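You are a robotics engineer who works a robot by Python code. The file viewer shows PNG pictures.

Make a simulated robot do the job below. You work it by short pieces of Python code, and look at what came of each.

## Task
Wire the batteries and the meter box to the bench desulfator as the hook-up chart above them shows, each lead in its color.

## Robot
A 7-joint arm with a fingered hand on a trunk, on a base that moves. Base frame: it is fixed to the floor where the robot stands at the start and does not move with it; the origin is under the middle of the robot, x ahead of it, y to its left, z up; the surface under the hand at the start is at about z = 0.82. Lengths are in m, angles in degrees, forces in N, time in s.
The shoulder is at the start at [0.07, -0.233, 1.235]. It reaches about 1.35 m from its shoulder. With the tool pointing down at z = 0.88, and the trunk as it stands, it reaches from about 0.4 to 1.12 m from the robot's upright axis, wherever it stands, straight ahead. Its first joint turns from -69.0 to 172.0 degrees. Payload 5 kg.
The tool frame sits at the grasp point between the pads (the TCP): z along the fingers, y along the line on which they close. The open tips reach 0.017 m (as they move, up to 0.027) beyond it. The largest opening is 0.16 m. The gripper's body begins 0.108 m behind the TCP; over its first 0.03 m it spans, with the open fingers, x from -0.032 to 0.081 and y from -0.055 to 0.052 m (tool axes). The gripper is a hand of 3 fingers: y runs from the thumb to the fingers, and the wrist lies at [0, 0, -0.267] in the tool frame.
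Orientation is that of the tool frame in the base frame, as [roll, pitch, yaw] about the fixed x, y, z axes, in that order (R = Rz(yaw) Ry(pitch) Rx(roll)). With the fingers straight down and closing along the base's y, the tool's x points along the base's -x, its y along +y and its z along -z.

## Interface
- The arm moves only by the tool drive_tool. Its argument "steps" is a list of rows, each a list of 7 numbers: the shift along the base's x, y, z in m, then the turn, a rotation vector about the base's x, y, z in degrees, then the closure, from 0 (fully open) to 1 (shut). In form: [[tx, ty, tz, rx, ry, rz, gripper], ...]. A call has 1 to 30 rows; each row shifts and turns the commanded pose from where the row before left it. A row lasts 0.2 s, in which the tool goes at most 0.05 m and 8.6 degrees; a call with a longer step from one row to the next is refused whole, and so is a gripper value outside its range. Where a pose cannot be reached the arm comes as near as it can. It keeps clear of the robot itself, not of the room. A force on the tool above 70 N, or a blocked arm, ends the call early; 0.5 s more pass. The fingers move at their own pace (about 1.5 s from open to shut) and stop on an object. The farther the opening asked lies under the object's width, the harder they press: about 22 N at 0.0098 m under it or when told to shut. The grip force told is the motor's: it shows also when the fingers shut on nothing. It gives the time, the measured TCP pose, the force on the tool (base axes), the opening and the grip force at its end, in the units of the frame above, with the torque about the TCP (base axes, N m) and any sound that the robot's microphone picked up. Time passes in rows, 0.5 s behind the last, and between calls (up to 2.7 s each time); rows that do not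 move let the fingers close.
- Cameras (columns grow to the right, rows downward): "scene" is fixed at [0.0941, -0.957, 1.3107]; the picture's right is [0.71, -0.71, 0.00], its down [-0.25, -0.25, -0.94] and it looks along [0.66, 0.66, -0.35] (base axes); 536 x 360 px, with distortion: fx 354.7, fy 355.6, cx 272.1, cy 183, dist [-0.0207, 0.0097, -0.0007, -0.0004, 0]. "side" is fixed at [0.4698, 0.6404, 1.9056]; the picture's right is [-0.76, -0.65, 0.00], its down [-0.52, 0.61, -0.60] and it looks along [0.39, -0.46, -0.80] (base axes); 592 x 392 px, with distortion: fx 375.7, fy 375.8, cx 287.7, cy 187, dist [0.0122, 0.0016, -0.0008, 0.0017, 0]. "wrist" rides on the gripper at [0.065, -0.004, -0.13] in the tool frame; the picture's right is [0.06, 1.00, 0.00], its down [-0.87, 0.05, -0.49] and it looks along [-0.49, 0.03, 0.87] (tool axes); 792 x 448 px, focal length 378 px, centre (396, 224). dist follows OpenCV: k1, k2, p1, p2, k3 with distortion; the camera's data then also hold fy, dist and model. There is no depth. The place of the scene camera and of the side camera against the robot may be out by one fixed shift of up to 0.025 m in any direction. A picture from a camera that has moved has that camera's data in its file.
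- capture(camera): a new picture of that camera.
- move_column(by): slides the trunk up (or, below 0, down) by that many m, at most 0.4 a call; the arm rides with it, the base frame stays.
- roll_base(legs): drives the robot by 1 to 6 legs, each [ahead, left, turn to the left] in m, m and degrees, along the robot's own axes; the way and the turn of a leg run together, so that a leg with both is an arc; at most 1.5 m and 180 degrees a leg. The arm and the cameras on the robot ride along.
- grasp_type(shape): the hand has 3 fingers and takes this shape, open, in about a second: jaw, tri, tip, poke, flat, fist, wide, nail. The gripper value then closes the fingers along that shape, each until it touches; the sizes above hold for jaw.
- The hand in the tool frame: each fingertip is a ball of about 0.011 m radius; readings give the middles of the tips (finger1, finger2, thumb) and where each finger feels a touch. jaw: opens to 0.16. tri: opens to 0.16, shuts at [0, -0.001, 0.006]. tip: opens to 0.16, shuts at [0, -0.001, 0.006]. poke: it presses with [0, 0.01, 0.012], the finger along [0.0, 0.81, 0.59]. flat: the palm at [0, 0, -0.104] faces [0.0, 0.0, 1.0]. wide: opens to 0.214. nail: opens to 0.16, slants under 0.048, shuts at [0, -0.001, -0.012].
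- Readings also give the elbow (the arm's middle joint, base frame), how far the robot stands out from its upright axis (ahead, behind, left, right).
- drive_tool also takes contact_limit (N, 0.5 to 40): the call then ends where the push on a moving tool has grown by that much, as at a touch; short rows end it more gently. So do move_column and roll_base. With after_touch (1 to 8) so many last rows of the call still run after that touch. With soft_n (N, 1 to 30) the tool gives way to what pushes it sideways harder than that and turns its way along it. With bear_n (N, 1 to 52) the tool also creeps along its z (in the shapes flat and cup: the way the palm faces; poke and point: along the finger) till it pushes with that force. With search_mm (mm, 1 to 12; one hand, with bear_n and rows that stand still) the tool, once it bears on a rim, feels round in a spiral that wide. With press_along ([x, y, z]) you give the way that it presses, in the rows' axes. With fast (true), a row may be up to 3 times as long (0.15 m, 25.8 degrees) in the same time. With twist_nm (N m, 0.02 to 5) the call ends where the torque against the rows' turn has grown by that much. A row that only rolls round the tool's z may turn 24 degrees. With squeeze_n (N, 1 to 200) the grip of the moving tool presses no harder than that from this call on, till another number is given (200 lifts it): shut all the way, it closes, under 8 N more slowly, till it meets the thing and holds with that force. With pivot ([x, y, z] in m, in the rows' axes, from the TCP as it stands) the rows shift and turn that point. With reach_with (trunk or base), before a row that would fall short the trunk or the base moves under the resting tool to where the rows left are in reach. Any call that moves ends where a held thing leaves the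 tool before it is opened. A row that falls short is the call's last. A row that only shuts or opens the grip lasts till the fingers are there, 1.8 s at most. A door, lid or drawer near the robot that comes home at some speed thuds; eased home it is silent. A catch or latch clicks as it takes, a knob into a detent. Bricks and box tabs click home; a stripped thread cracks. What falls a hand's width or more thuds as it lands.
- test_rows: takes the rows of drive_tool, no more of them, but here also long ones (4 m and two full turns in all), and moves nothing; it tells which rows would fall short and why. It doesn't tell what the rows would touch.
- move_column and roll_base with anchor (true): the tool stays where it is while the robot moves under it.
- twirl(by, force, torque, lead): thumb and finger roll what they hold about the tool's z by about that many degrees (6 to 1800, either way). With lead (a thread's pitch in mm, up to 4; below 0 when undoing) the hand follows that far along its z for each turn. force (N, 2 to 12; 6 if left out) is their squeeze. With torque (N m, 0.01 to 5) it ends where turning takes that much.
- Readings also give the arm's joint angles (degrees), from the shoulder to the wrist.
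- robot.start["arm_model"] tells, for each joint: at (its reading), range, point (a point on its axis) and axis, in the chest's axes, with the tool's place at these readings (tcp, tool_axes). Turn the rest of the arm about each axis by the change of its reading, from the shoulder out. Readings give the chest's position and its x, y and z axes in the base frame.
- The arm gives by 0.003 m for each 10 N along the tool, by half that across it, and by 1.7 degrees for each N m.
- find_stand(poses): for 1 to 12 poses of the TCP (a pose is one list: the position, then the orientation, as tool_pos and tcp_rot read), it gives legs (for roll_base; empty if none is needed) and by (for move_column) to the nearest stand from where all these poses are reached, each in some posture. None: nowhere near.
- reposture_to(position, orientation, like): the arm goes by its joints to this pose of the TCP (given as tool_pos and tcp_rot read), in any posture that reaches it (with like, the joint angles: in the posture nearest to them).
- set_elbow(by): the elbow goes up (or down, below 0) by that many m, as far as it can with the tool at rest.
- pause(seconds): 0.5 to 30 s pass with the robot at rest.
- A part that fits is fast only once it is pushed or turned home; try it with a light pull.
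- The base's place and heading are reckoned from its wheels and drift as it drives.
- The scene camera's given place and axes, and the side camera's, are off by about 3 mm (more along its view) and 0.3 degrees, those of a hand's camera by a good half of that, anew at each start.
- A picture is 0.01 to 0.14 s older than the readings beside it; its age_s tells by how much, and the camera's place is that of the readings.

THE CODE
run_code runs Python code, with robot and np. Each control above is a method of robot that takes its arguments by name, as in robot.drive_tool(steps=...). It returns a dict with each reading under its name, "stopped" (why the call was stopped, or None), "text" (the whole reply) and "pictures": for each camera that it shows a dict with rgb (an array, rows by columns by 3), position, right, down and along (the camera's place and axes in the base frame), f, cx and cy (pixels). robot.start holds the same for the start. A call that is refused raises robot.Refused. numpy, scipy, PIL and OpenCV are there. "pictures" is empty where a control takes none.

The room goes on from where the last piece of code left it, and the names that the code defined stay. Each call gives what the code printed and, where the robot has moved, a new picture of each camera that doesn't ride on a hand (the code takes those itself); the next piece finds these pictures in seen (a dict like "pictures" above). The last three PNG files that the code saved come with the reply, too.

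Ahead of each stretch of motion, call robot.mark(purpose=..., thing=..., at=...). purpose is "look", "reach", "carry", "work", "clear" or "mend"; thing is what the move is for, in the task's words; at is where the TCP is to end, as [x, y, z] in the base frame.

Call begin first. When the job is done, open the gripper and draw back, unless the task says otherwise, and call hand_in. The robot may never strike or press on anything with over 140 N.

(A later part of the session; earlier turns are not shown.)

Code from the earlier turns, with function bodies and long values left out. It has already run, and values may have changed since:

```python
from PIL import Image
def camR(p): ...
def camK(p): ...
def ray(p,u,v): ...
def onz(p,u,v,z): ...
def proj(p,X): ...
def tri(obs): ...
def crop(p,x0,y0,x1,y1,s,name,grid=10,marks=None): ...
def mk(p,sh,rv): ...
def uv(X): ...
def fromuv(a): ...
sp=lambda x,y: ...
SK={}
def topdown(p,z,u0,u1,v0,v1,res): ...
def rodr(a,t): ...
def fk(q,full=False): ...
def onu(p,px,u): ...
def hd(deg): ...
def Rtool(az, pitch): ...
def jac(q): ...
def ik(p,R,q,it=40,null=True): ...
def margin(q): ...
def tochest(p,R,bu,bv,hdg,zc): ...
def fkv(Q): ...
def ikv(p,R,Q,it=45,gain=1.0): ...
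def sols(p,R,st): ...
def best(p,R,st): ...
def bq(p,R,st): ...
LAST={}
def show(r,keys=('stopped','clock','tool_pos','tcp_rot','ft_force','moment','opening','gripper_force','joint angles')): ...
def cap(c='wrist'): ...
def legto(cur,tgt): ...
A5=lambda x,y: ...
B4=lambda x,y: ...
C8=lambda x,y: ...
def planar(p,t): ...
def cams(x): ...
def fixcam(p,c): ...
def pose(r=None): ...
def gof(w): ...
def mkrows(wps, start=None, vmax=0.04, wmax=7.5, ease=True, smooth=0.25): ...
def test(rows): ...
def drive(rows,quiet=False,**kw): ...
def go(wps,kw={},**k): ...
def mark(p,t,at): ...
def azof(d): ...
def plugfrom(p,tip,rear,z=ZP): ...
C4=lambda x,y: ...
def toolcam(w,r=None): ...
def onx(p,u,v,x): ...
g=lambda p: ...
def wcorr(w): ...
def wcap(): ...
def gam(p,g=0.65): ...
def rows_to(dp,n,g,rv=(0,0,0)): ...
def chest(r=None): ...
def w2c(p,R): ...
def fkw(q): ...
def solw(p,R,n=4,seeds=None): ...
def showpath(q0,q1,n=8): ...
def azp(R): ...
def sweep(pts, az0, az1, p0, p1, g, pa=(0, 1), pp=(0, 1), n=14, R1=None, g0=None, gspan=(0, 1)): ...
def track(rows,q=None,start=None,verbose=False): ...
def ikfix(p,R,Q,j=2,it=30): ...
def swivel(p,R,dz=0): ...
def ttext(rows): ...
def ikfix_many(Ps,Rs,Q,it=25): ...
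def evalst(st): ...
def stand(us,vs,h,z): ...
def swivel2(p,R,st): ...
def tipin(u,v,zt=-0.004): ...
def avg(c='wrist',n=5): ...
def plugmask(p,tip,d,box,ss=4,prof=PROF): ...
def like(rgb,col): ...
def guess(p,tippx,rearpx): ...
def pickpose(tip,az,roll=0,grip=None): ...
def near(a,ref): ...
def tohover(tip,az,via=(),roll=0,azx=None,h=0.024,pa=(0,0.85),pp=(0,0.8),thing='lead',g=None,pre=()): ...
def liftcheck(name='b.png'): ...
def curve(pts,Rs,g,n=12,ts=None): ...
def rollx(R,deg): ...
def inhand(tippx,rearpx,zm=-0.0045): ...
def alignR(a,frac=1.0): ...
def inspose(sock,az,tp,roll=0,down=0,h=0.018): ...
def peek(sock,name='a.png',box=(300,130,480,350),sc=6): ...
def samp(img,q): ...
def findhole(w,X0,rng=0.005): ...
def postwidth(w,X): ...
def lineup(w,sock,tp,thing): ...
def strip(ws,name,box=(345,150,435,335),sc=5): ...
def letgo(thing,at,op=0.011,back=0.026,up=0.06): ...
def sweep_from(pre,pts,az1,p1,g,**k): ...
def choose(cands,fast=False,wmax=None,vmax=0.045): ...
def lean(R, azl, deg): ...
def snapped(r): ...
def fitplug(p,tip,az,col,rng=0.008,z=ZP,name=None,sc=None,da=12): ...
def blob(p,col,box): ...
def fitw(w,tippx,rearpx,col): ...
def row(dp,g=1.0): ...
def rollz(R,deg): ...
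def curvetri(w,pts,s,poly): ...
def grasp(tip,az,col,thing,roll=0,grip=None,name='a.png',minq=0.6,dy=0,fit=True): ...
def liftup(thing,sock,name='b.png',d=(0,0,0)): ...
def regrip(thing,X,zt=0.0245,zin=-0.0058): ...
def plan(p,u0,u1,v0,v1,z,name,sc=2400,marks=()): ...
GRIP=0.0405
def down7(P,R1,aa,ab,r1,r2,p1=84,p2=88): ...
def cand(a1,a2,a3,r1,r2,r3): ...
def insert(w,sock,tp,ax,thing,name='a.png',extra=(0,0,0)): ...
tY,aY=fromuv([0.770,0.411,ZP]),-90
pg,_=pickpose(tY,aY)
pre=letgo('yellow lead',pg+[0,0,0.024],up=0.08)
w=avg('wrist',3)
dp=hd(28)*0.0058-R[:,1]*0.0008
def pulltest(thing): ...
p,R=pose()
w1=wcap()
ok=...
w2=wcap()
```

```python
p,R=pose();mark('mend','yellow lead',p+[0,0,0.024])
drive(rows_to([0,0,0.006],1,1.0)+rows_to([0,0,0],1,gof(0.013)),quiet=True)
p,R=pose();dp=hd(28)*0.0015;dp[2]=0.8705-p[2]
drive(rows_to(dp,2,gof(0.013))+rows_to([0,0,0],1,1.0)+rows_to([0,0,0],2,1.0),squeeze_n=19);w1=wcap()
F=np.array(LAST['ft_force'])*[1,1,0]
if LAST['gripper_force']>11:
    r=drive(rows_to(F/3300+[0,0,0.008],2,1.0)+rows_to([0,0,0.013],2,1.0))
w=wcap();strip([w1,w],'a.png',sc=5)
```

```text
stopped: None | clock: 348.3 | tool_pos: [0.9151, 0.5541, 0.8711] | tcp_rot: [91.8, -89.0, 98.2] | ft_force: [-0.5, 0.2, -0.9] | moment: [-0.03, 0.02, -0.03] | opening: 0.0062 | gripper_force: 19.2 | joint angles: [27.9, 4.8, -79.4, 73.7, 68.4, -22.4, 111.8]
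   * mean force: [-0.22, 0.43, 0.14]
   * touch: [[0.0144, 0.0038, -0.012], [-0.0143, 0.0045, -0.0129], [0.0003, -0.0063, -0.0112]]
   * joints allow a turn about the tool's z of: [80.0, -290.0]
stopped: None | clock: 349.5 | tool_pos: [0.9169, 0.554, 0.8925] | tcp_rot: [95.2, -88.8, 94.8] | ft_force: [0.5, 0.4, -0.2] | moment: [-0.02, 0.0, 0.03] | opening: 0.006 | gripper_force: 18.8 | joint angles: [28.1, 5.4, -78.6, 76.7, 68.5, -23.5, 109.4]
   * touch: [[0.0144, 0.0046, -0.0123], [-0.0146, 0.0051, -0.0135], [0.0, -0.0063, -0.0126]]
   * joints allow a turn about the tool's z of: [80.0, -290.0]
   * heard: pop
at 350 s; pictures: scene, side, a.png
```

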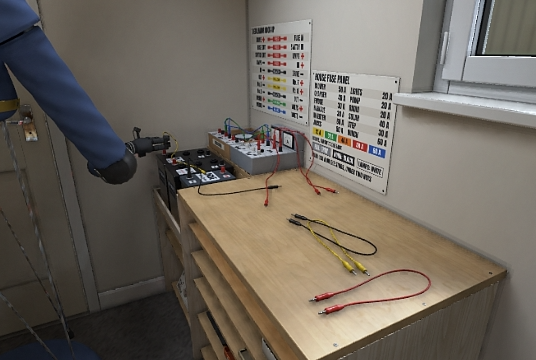

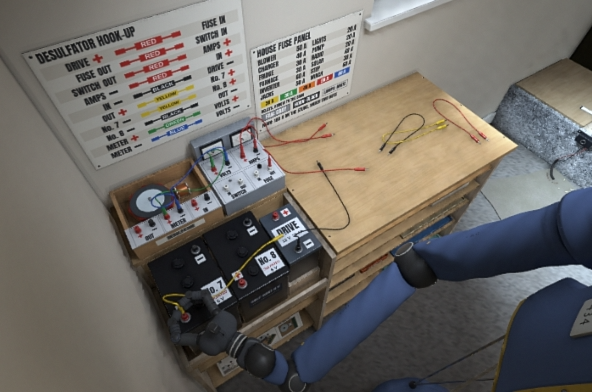

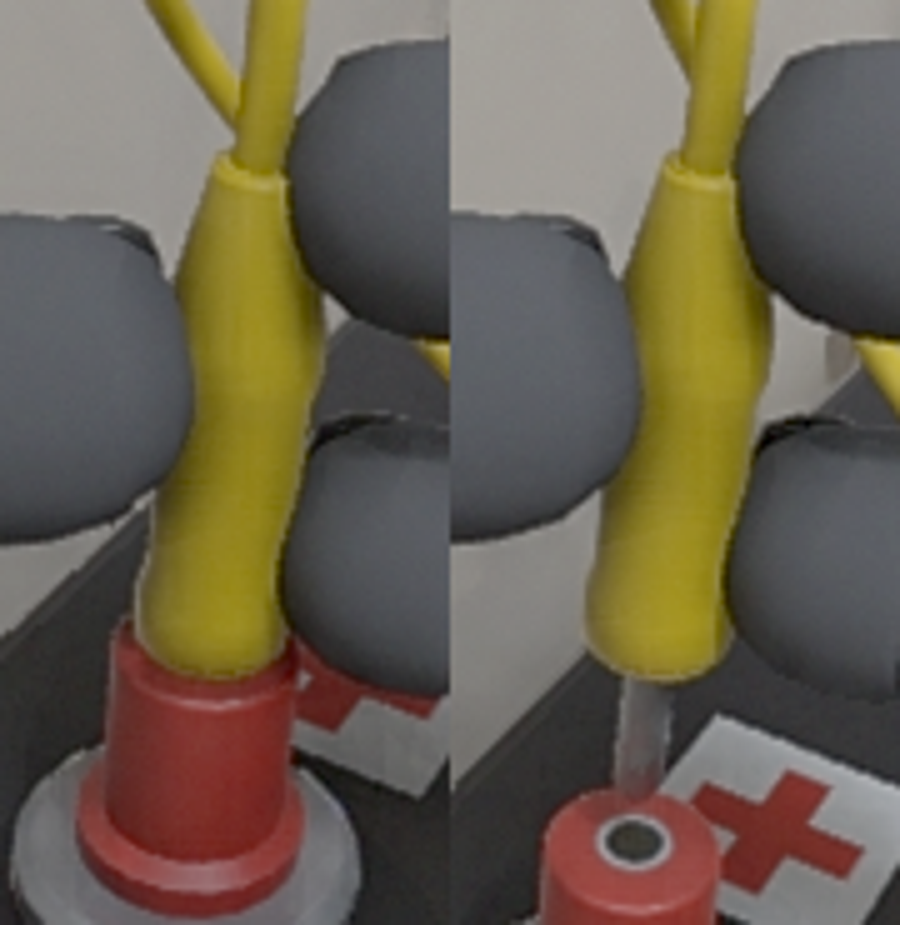

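```python
mark('work','yellow lead',[0.9151,0.5541,0.871])
r=drive(rows_to([-0.0006,0,-0.011],3,1.0),contact_limit=6);ok=False
if not r['stopped']:
    r=drive(rows_to([0,0,-0.009],3,1.0)+rows_to([0,0,-0.009],4,1.0),contact_limit=18);ok=snapped(r);print(ok)
w2=wcap()
if ok: pulltest('yellow lead')
strip([w1,w2,wcap()],'a.png',sc=5)
```

```text
stopped: None | clock: 350.6 | tool_pos: [0.9158, 0.5531, 0.8823] | tcp_rot: [89.6, -88.9, 100.4] | ft_force: [0.3, 0.2, 3.2] | moment: [0.0, 0.01, -0.02] | opening: 0.0057 | gripper_force: 18.7 | joint angles: [28.2, 5.1, -79.4, 75.2, 68.7, -23.2, 110.8]
   * touch: [[0.0139, 0.004, -0.0127], [-0.0147, 0.0053, -0.0125], [-0.0004, -0.0061, -0.0122]]
   * joints allow a turn about the tool's z of: [80.0, -290.0]
stopped: None | clock: 352.6 | tool_pos: [0.916, 0.5535, 0.8698] | tcp_rot: [89.0, -89.0, 101.0] | ft_force: [0.0, -1.1, 18.6] | moment: [-0.1, 0.21, 0.03] | opening: 0.0059 | gripper_force: 18.7 | joint angles: [27.6, 4.5, -79.0, 73.1, 68.0, -22.0, 112.2]
   * touch: [[0.014, 0.0041, -0.0119], [-0.0155, 0.0048, -0.0135], [-0.0007, -0.0066, -0.0123]]
   * joints allow a turn about the tool's z of: [80.0, -300.0]
   * heard: snap
True
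pull [1.0, 1.9, -4.3] rose 0.0007 None
at 354 s; pictures: scene, side, a.png
```

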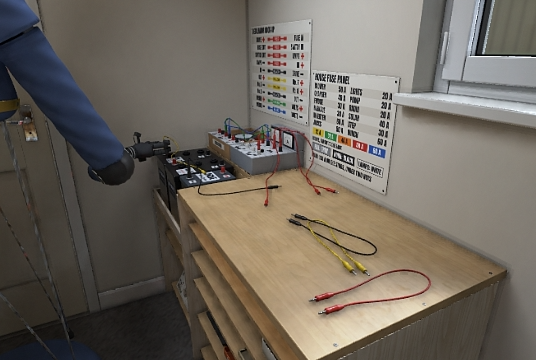

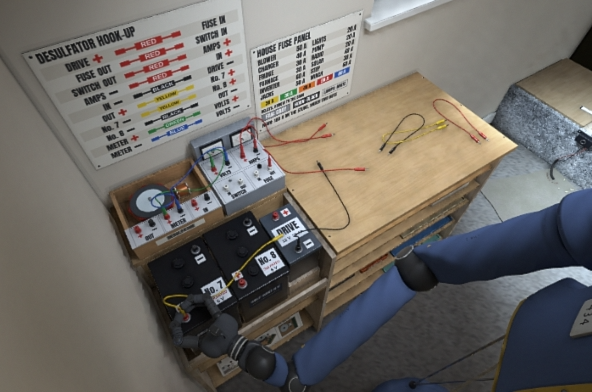

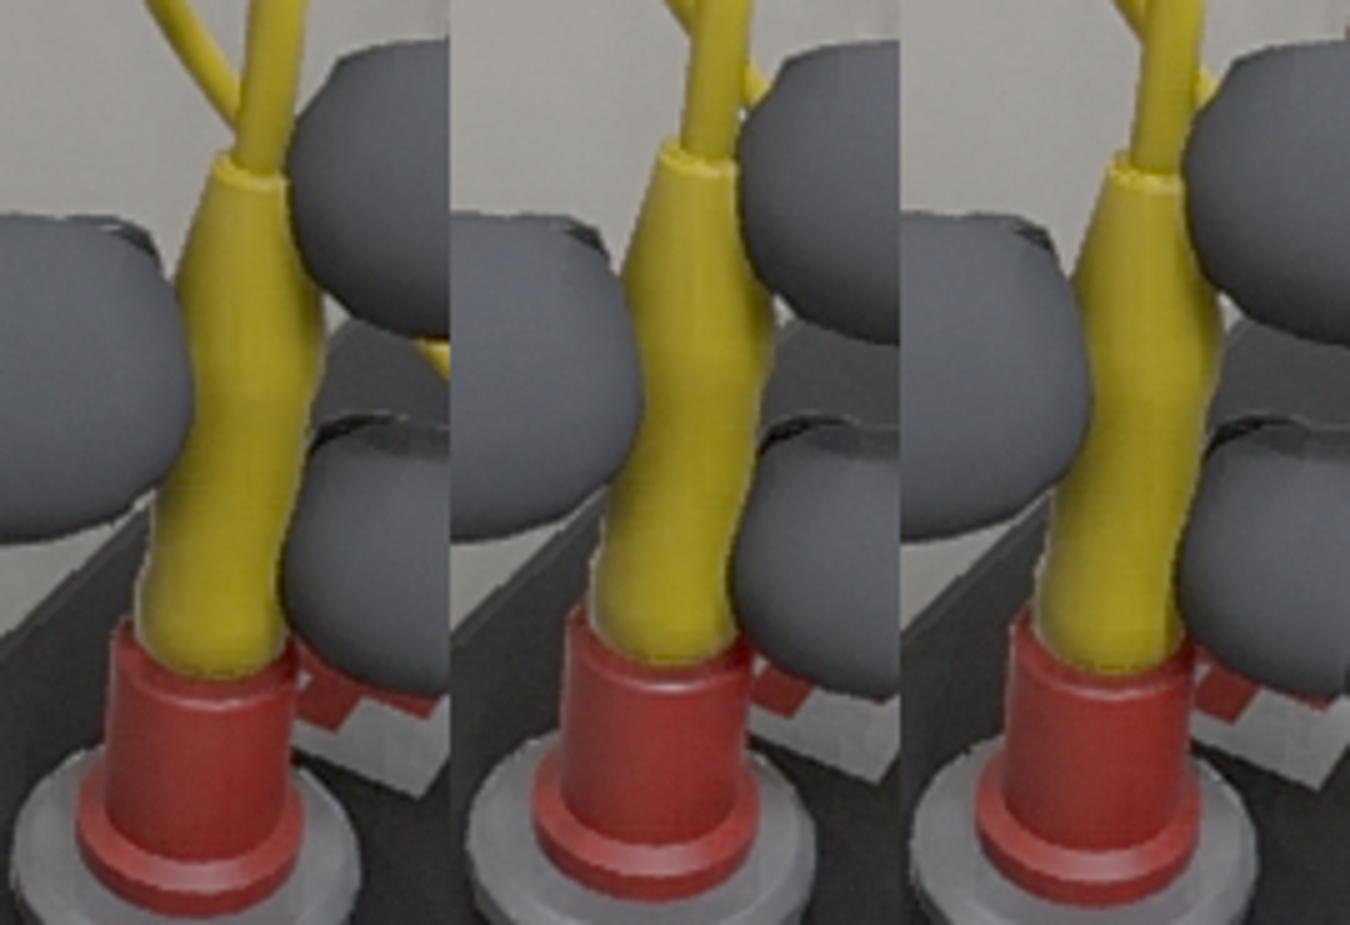

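```python
sA=avg('side',5)
plan(gam(sA,0.8),0.70,0.86,0.36,0.56,0.827,'c.png',sc=4000,marks=[uv(tY),uv(tY-hd(aY)*0.055)])
pre=letgo('yellow lead',pg+[0,0,0.024],op=0.013,back=0.034,up=0.08)
c=[tohover(tY,aY+4,via=[fromuv([0.73,0.62,0.99])],azx=90,pre=pre,pa=pa,pp=pp,h=0.028)[0] for pa,pp in [((0,0.6),(0.05,0.93)),((0,0.8),(0.1,0.95))]]
rows=choose(c);r=drive(rows)
w=wcap();crop(gam(w,0.8),280,110,500,330,5,'a.png',marks=proj(w,[tY,tY-hd(aY)*0.055]));Image.fromarray(gam(w,0.8)['rgb']).save('b.png')
```

```text
0 20 [  76.   36. -100.   93.  -72.  -12.  169.] 2.8 0.0 every row is in reach
1 20 [ 75.  36. -99.  93. -73. -12. 168.] 3.7 0.0 every row is in reach
-> take 1
stopped: None | clock: 358.9 | tool_pos: [0.869, 0.1936, 0.8473] | tcp_rot: [-179.4, -0.2, 76.4] | ft_force: [0.2, 0.4, -0.6] | moment: [-0.03, -0.02, 0.0] | opening: 0.0198 | gripper_force: 0.1 | joint angles: [71.8, 36.8, -93.2, 93.1, -76.4, -15.0, 167.2]
   * joints allow a turn about the tool's z of: [0.0, -350.0]
at 359 s; pictures: scene, side, c.png, a.png, b.png
```

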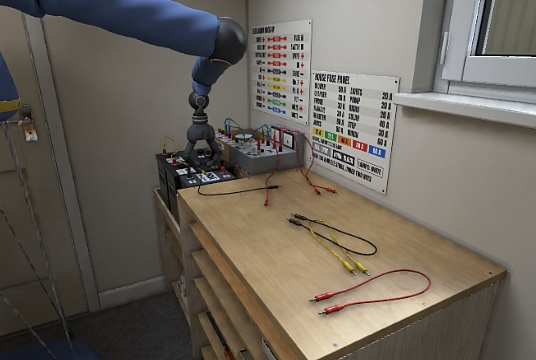

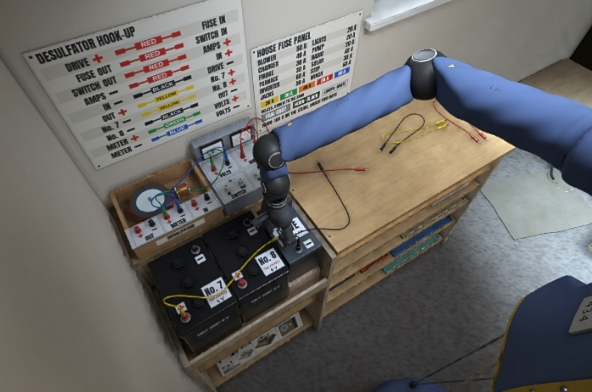

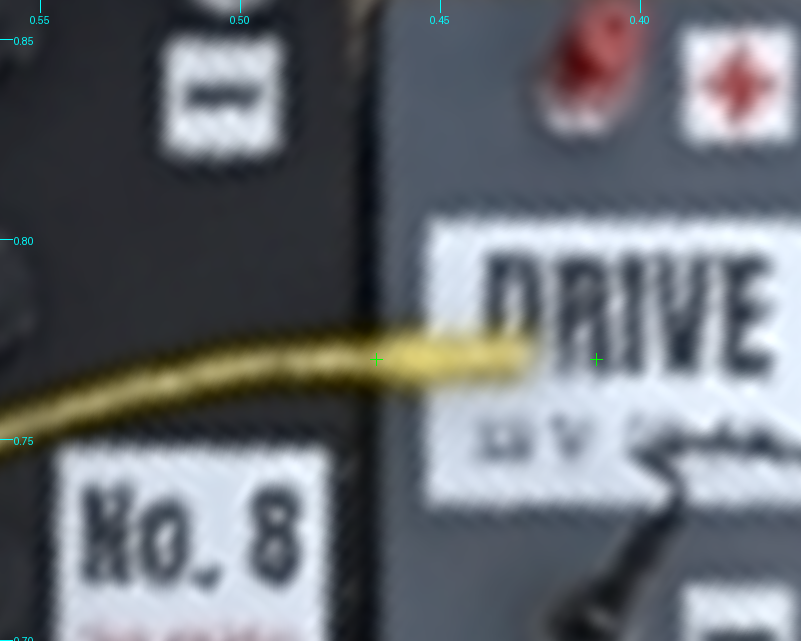

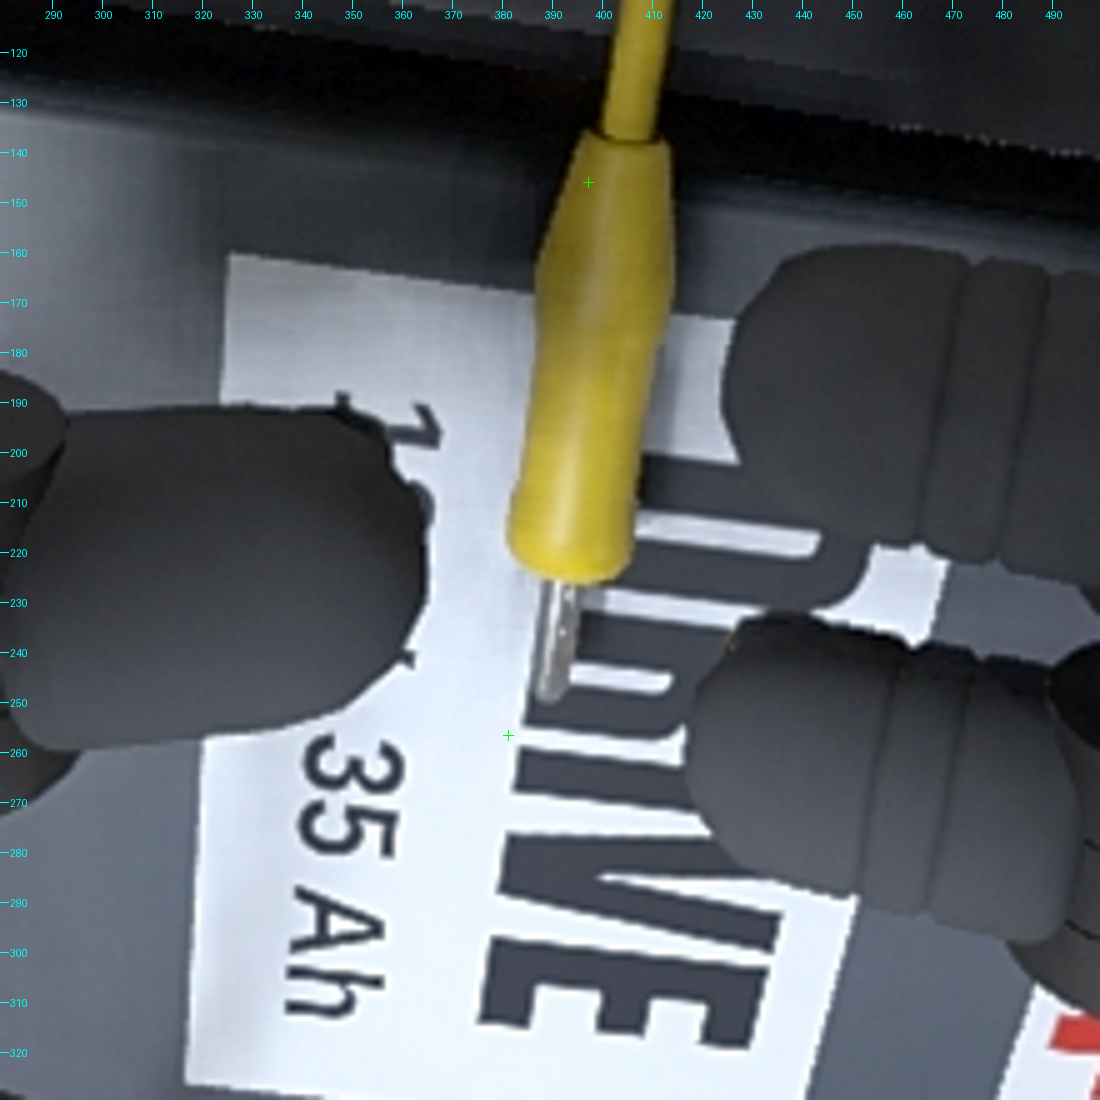

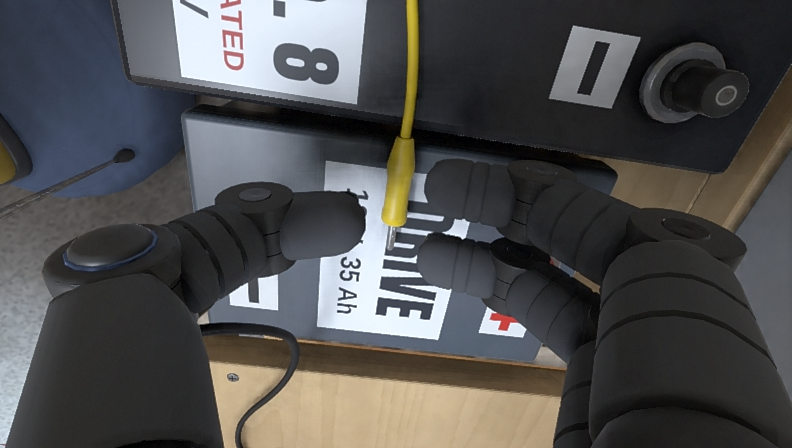

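```python
w=wcap();t_,a_=fitw(w,(389.3,250),(405.5,136),'yellow')
t2=t_-hd(a_)*GRIP+hd(a_+3)*GRIP
grasp(t2,a_+3,'yellow','yellow lead',fit=False)
w=liftup('yellow lead','O+')
```

```text
yellow [0.7736 0.4162 0.828 ] -88.5 0.77
stopped: None | clock: 362.3 | tool_pos: [0.8749, 0.2022, 0.8215] | tcp_rot: [179.8, 0.0, 76.6] | ft_force: [-1.0, -0.6, 3.8] | moment: [0.0, 0.05, -0.01] | opening: 0.003 | gripper_force: 4.8 | joint angles: [70.9, 35.3, -94.7, 90.7, -74.2, -16.3, 166.3]
   * mean force: [-0.19, 0.01, 1.09]
   * touch: [[0.0088, 0.0031, -0.0034], [-0.0103, 0.0033, -0.0032], [-0.0066, -0.0067, -0.0021]]
   * joints allow a turn about the tool's z of: [10.0, -350.0]
stopped: None | clock: 363.3 | tool_pos: [0.874, 0.2019, 0.8434] | tcp_rot: [179.7, -0.2, 76.5] | ft_force: [-0.1, 0.0, -0.6] | moment: [0.02, 0.04, 0.01] | opening: 0.0011 | gripper_force: 11.9 | joint angles: [72.0, 35.8, -93.8, 92.5, -76.0, -15.8, 167.7]
   * touch: [[0.0086, 0.0019, -0.0025], [-0.0103, 0.004, -0.0022], [-0.0048, -0.0074, -0.0028]]
   * joints allow a turn about the tool's z of: [0.0, -350.0]
at 363 s; pictures: scene, side, b.png
```

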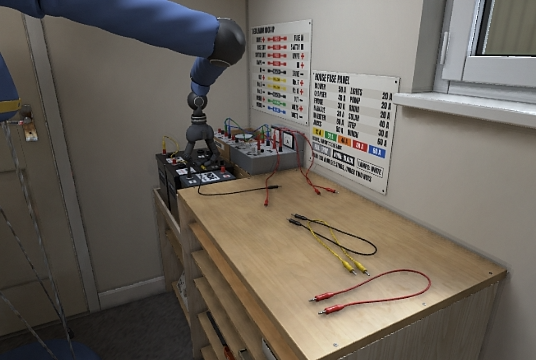

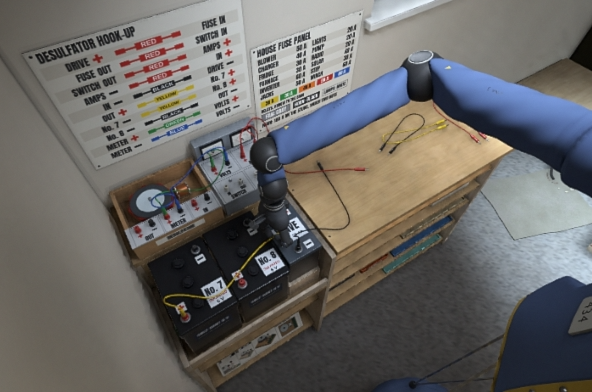

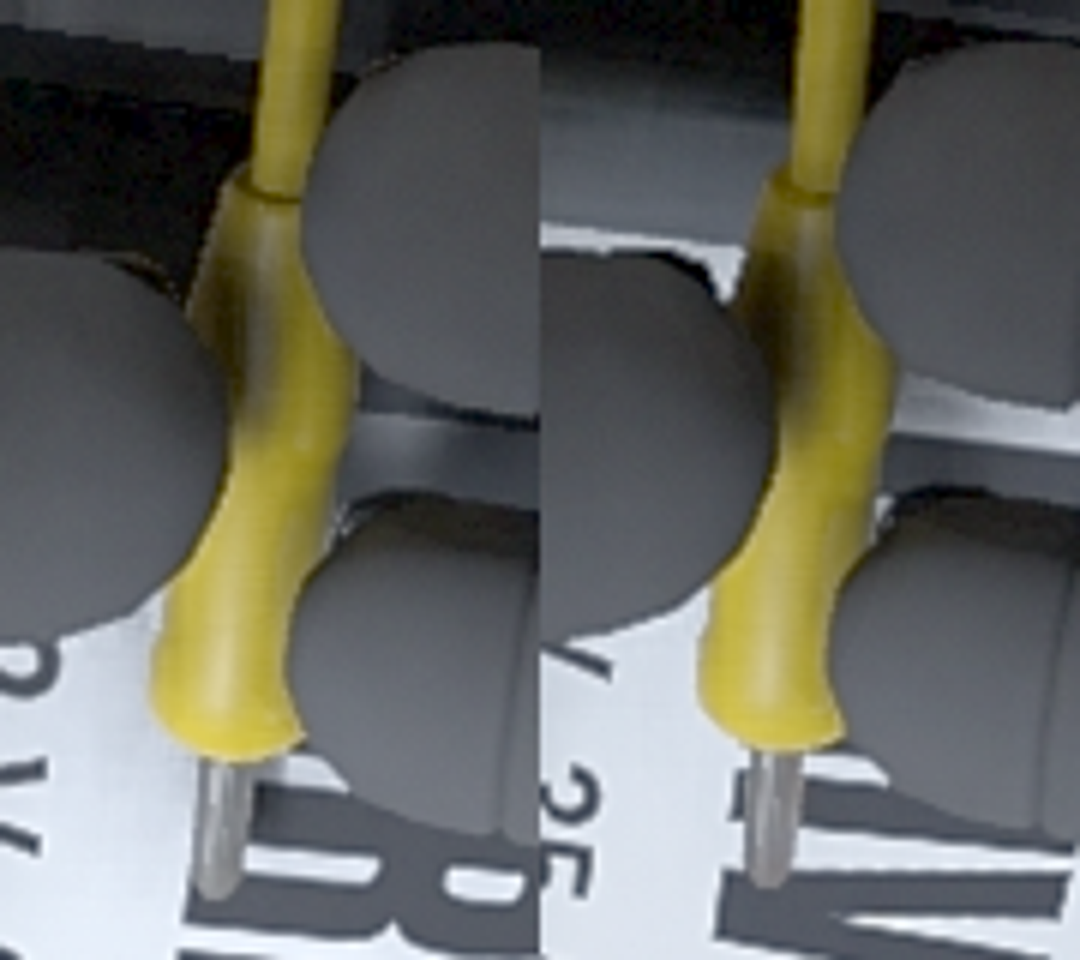

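```python
tp,ax=inhand((382.8,297.8),(390.8,180.5),zm=-0.0035)
pi_,Ri=inspose(SK['O+'],14,tp,roll=-0.5,down=5,h=0.018);print(uv(Ri@ax))
p,R=pose();a0,_=azp(R)
def cand(a0_,a1,a2,r1,r2,r3):
    return curve([p,fromuv([0.80,0.51,0.99]),fromuv([0.90,0.66,1.11]),fromuv([0.985,0.785,1.09]),pi_+[0,0,0.03],pi_],[R,rollz(Rtool(a0_,30),r1),rollz(Rtool(a1,66),r2),rollz(Rtool(a2,80),r3),Ri,Ri],1.0,n=22,ts=[0,0.26,0.55,0.78,0.94,1])
c=[cand(92,62,30,0,-8,-6),cand(85,55,28,-8,-12,-8),cand(95,70,35,0,-8,-6)]
rows=choose(c,vmax=0.04)
mark('carry','yellow lead',pi_);r=drive(rows)
w=peek('O+',sc=5);Image.fromarray(gam(w,0.7)['rgb']).save('b.png')
```

```text
tip [-0.0422 -0.0024 -0.0035] skew y -0.4  z 0.0 deg
[-0.0836 -0.0221 -0.9963]
0 20 [ 44.   2. -67.  57.  55. -36. 122.] 4.6 0.0 every row is in reach
1 20 [ 45.   3. -70.  57.  55. -38. 124.] 4.5 0.0 every row is in reach
2 20 [ 44.   2. -68.  57.  55. -36. 122.] 5.0 0.0 every row is in reach
-> take 2
stopped: None | clock: 367.8 | tool_pos: [1.1853, 0.47, 0.9792] | tcp_rot: [176.9, -84.7, -0.5] | ft_force: [0.4, 0.0, -0.3] | moment: [-0.03, -0.04, -0.03] | opening: 0.0011 | gripper_force: 11.8 | joint angles: [52.6, 6.5, -86.1, 58.5, 55.3, -50.1, 136.2]
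   * touch: [[0.0087, 0.0016, -0.002], [-0.0131, 0.004, -0.0014], [-0.003, -0.0069, -0.0009]]
   * joints allow a turn about the tool's z of: [80.0, -360.0]
at 368 s; pictures: scene, side, a.png, b.png
```

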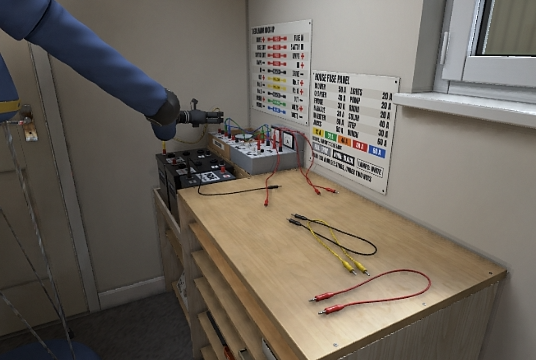

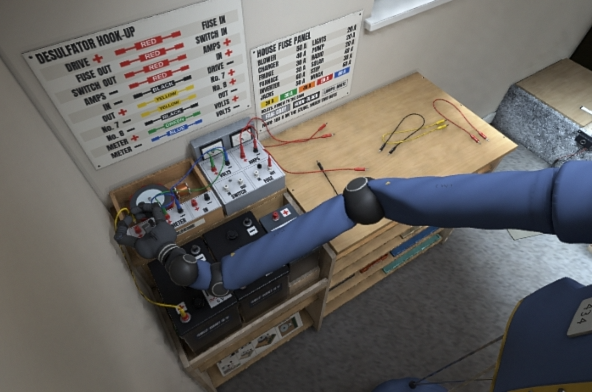

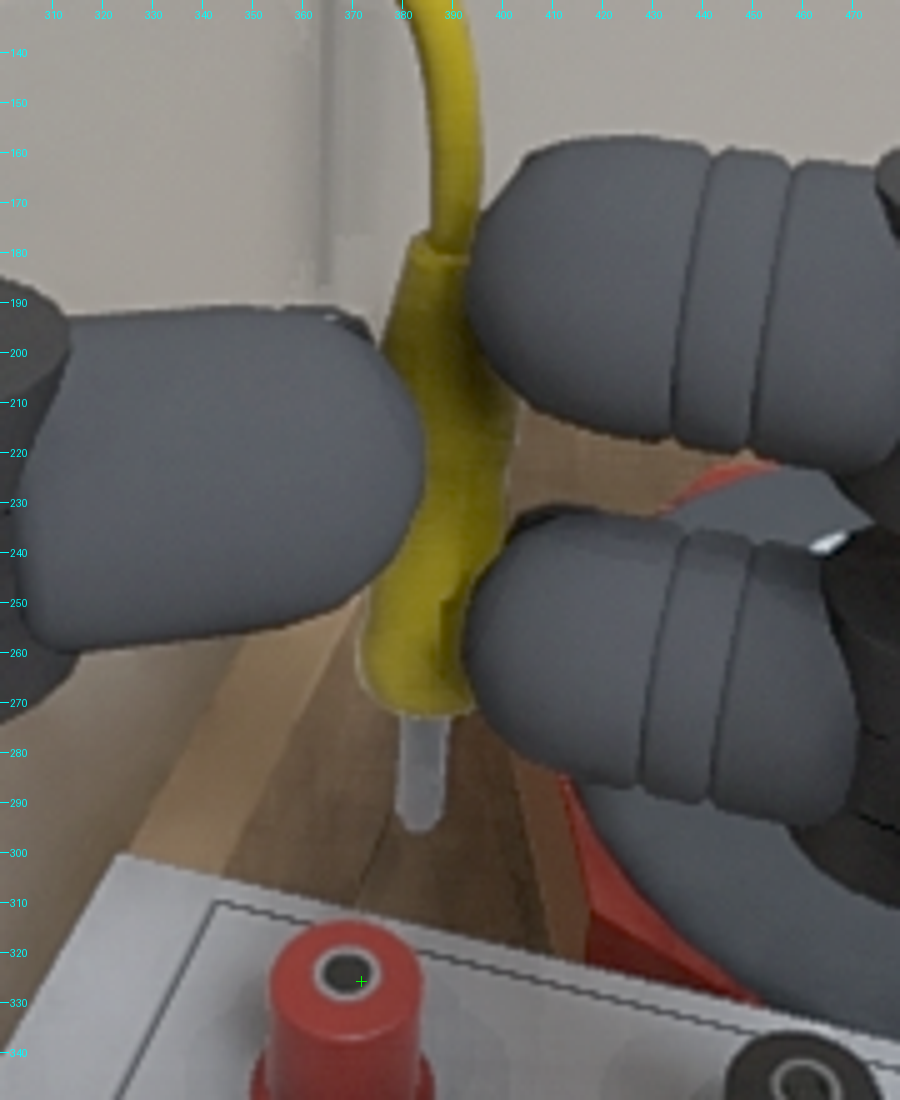

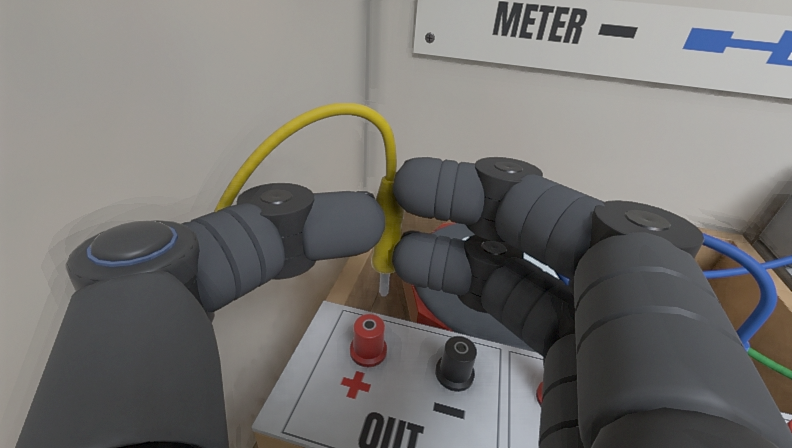

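```python
def insert(w,sock,tp,ax,thing,name='a.png',extra=(0,0,0),fwd=0.0015):
    rows=lineup(w,sock,tp,thing)
    rows[0][:3]=[float(a+b) for a,b in zip(rows[0][:3],extra)]
    drive(rows,quiet=True);ws=[wcap()]
    aw=w['R']@ax;side=aw*[1,1,0];fw=w['R'][:,2]*[1,1,0]
    r=drive(rows_to(side*0.004+[0,0,-0.008],3,1.0),contact_limit=6,squeeze_n=14);ws.append(wcap())
    if r['stopped']: strip(ws,name);print('NOT IN');return False
    r=drive(rows_to(side*0.014+fw*fwd+[0,0,-0.009],3,1.0)+rows_to([0,0,-0.013],5,1.0),contact_limit=18,squeeze_n=18);ws.append(wcap())
    ok=snapped(r)
    if not ok and not r['stopped'] and r['ft_force'][2]<15:
        r=drive(rows_to([0,0,-0.004],3,1.0),contact_limit=10);ok=snapped(r);ws.append(wcap())
    strip(ws,name,sc=4);print('SNAP' if ok else 'NO SNAP');return ok
tp,ax=inhand((383.2,295.4),(390.6,179.5),zm=-0.003)
ok=insert(w,'O+',tp,ax,'yellow lead',fwd=0.0025)
sA=avg('side',5);cA=avg('scene',5)
crop(gam(cA,0.8),255,115,355,205,11,'b.png')
```

```text
tip [-0.0418 -0.0023 -0.0023] skew y -0.2  z 1.1 deg
hole [0.9 1.3 0. ] q 50 post [13.9   0.05] 0.24
shift [  0.3   5.7 -17.3]
stopped: None | clock: 370.3 | tool_pos: [1.1859, 0.4769, 0.9538] | tcp_rot: [176.1, -84.5, -0.1] | ft_force: [0.6, -0.1, 0.9] | moment: [-0.07, -0.04, -0.02] | opening: 0.0001 | gripper_force: 14.0 | joint angles: [51.3, 4.6, -85.4, 54.4, 54.5, -47.7, 137.7]
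   * touch: [[0.0091, 0.0015, -0.0011], [-0.0151, 0.0043, -0.0012], [-0.0018, -0.0073, -0.0019]]
   * joints allow a turn about the tool's z of: [70.0, -360.0]
stopped: None | clock: 372.2 | tool_pos: [1.1859, 0.4752, 0.9395] | tcp_rot: [177.2, -84.6, -1.0] | ft_force: [-4.3, -2.9, 17.2] | moment: [-0.05, 0.04, 0.03] | opening: 0.0 | gripper_force: 17.9 | joint angles: [50.6, 3.6, -85.6, 51.5, 53.6, -46.1, 139.7]
   * touch: [[0.0083, 0.0036, -0.0012], [-0.0149, 0.0041, -0.0018], [0.0003, -0.007, -0.001]]
   * joints allow a turn about the tool's z of: [70.0, -360.0]
NO SNAP
at 372 s; pictures: scene, side, a.png, b.png
```

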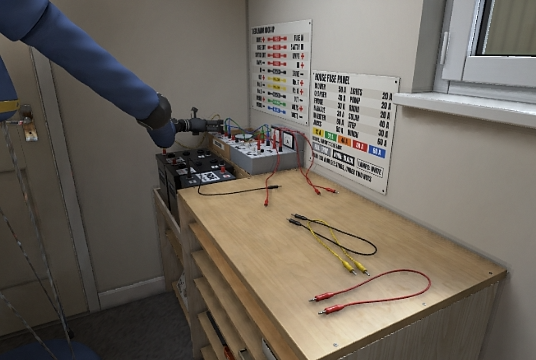

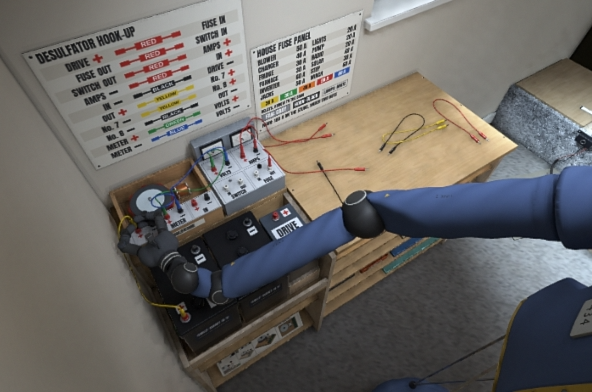

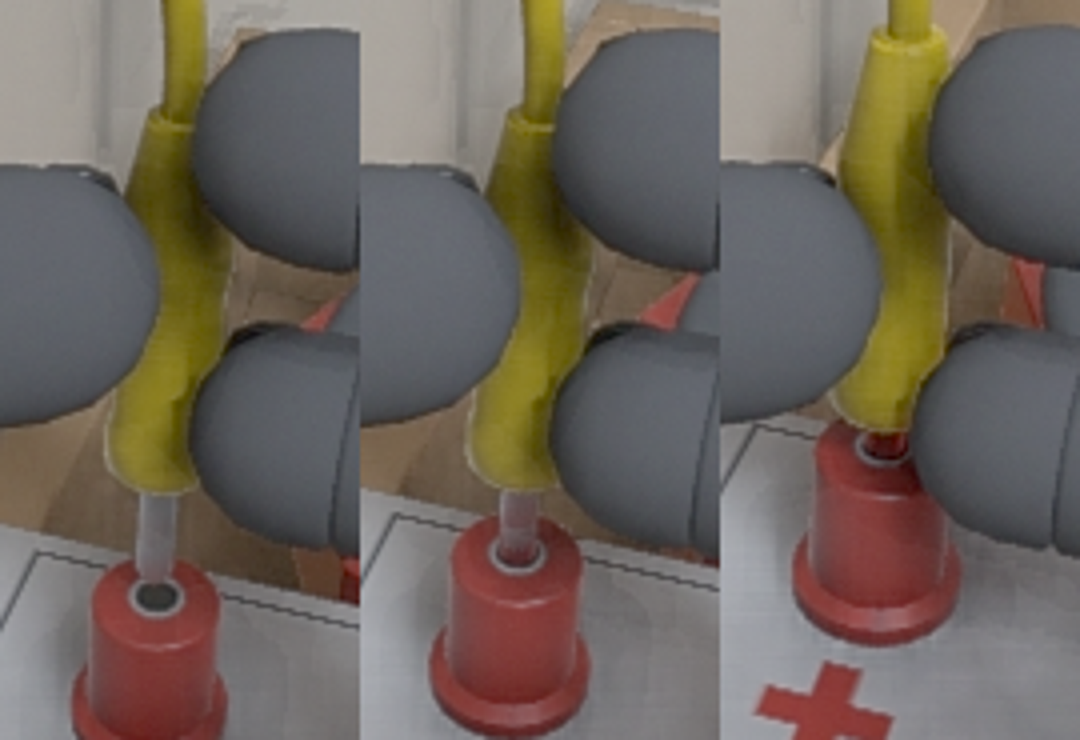

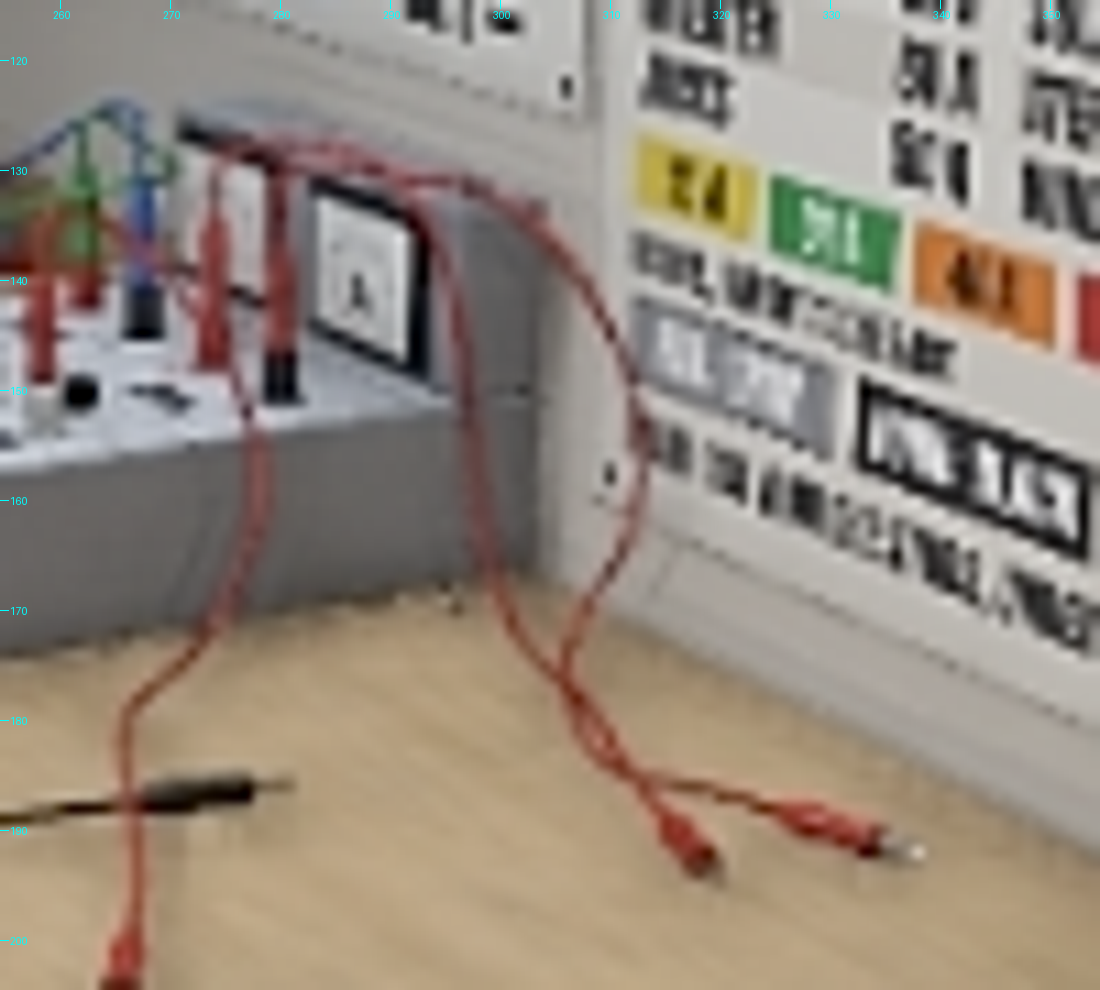

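```python
def touches():
    t=LAST['touch'];t=eval(t.replace('[-,','[None,').replace(' -,',' None,').replace(' -]',' None]')) if isinstance(t,str) else t
    return np.array([x for x in t if x is not None and not isinstance(x,str)])
def regrip(thing,sock,proud):
    p,R=pose();F=max(LAST['ft_force'][2],0);tc=touches();fw=R[:,2]*[1,1,0];fw/=np.linalg.norm(fw)
    zc=tc[:,2].mean();tg=p+fw*(zc+0.0125);tg[2]=SK[sock][2]+proud+0.0245;mark('mend',thing,tg)
    drive(rows_to([0,0,F/2100],1,1.0)+rows_to([0,0,0],1,gof(0.014)),quiet=True)
    dp=tg-pose()[0];print('shift',np.round(dp*1000,1))
    drive(rows_to(dp,2,gof(0.014))+rows_to([0,0,0],1,1.0)+rows_to([0,0,0],1,1.0),squeeze_n=19);w1=wcap();ok=False
    if LAST['opening']>0.0015 and LAST['gripper_force']>12:
        mark('work',thing,tg-[0,0,proud])
        r=drive(rows_to([0,0,-proud],2,1.0)+rows_to([0,0,-0.0105],4,1.0),contact_limit=18);ok=snapped(r)
    strip([w1,wcap()],'a.png',sc=5);print('SNAP' if ok else 'NO SNAP');return ok
ok=regrip('yellow lead','O+',0.0064)
```

```text
shift [ 9.8 -0.6  7.7]
stopped: None | clock: 375.3 | tool_pos: [1.1965, 0.4769, 0.9486] | tcp_rot: [176.7, -84.5, -0.7] | ft_force: [-0.2, -0.8, 0.0] | moment: [-0.02, -0.04, -0.02] | opening: 0.0049 | gripper_force: 18.8 | joint angles: [51.6, 3.9, -85.5, 51.8, 52.6, -46.8, 140.2]
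   * mean force: [-0.21, -0.24, 0.07]
   * touch: [[0.0111, 0.001, -0.0132], [-0.0149, 0.004, -0.0125], [-0.0006, -0.0073, -0.0132]]
   * joints allow a turn about the tool's z of: [70.0, -360.0]
stopped: stopped in row 6: the force on the tool changed by as much as was asked; the commanded pose now lies on the row's line, as far along as the tool got | clock: 377.1 | tool_pos: [1.1982, 0.4761, 0.942] | tcp_rot: [176.7, -84.2, -0.6] | ft_force: [-0.3, -0.3, 4.1] | moment: [0.01, 0.08, 0.03] | opening: 0.0039 | gripper_force: 19.1 | joint angles: [51.0, 3.4, -84.6, 50.8, 52.1, -45.7, 140.2]
   * touch: [[0.0116, 0.0022, -0.0139], [-0.0147, 0.0044, -0.0128], [-0.0006, -0.0075, -0.014]]
   * joints allow a turn about the tool's z of: [70.0, -360.0]
   * heard: snap
   * stopped in row 6: the force on the tool changed by as much as was asked; the commanded pose now lies on the row's line, as far along as the tool got
SNAP
at 377 s; pictures: scene, side, a.png
```

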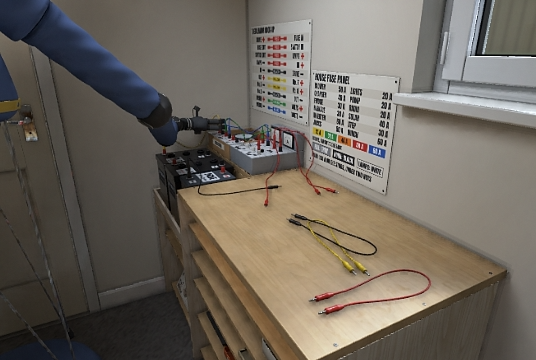

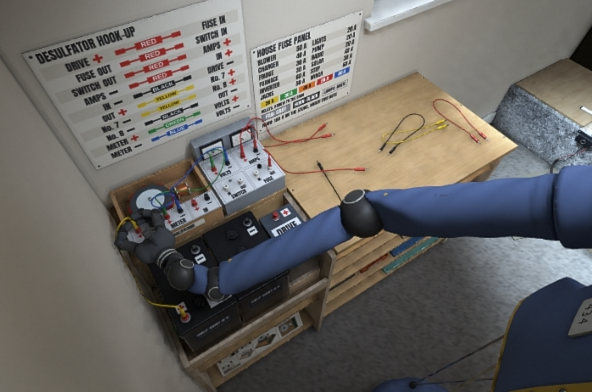

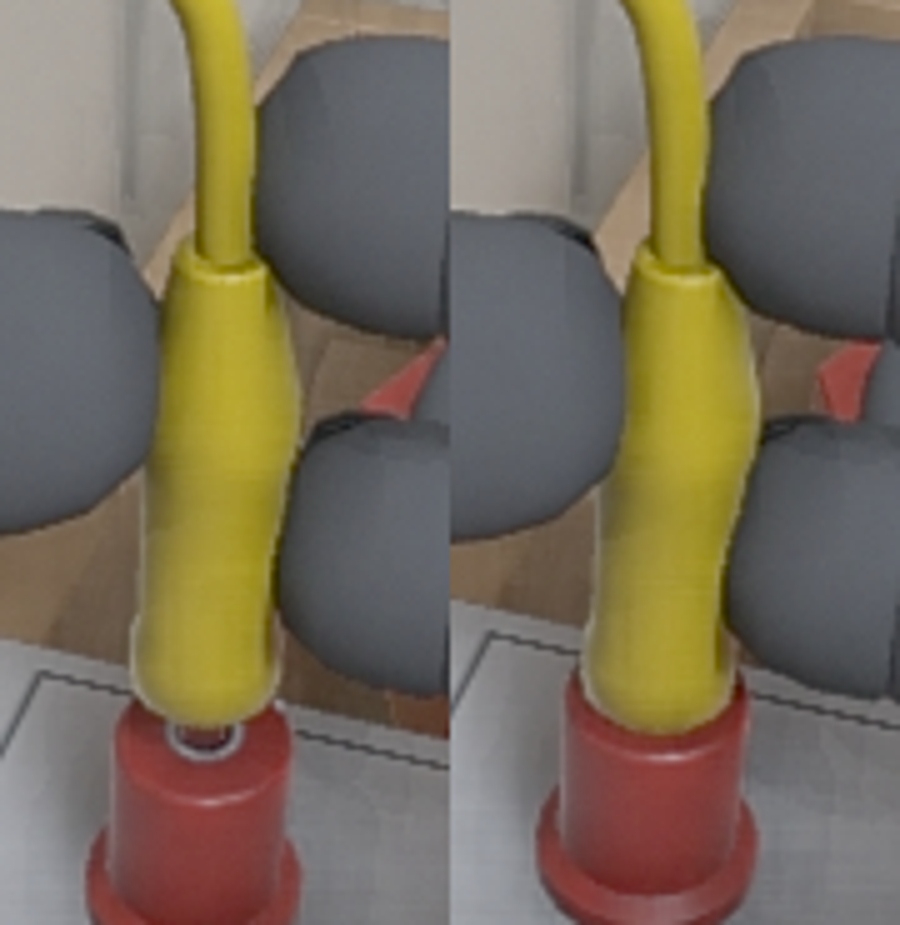

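```python
sA=avg('side',5)
tR,aR,q=fitplug(sA,*guess(sA,(334.3,133.6),(320.5,136.2)),'red',name='c.png');print(uv(tR),aR,q)
tRe,aRe,q=fitplug(sA,*guess(sA,(326.6,122.6),(317.5,130.3)),'red');print(uv(tRe),aRe,q)
pg,Rg=pickpose(tR,aR);print('other plug',Rg.T@(tRe-pg),Rg.T@(tRe-hd(aRe)*0.055-pg))
pulltest('yellow lead')
OPEN=0.018
pre=letgo('yellow lead',pg+[0,0,0.024],op=0.013,back=0.034,up=0.075)
c=[tohover(tR,aR,via=[fromuv([0.90,0.58,1.10]),fromuv([0.99,0.17,1.04])],azx=68,pre=pre,pa=pa,pp=pp)[0] for pa,pp in [((0,0.5),(0.3,0.88)),((0,0.7),(0.4,0.9))]]
rows=choose(c,vmax=0.048);r=drive(rows)
w=wcap();crop(gam(w,0.8),280,110,500,330,5,'a.png',marks=proj(w,[tR,tR-hd(aR)*0.055]));Image.fromarray(gam(w,0.8)['rgb']).save('b.png')
```

```text
[1.0468 0.0189 0.828 ] -107.35599542913202 0.79
[1.1139 0.0059 0.828 ] -74.0175097376303 0.83
other plug [-0.0329  0.0672 -0.006 ] [ 0.0131  0.037  -0.006 ]
pull [-0.5, -0.9, -2.3] rose 0.0029 None
0 25 [  80.   51. -109.   56.  -64.    9.  142.] 8.6 0.0 every row is in reach
1 25 [  78.   52. -105.   55.  -65.    8.  140.] 7.3 0.0 every row is in reach
-> take 0
stopped: None | clock: 386.2 | tool_pos: [1.0269, -0.2692, 0.8461] | tcp_rot: [-179.8, -0.3, 55.2] | ft_force: [0.0, 0.4, 0.5] | moment: [-0.03, -0.02, -0.03] | opening: 0.0186 | gripper_force: 0.1 | joint angles: [74.3, 52.9, -95.5, 56.4, -69.4, 1.8, 138.1]
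   * joints allow a turn about the tool's z of: [40.0, -330.0]
at 386 s; pictures: scene, side, c.png, a.png, b.png
```

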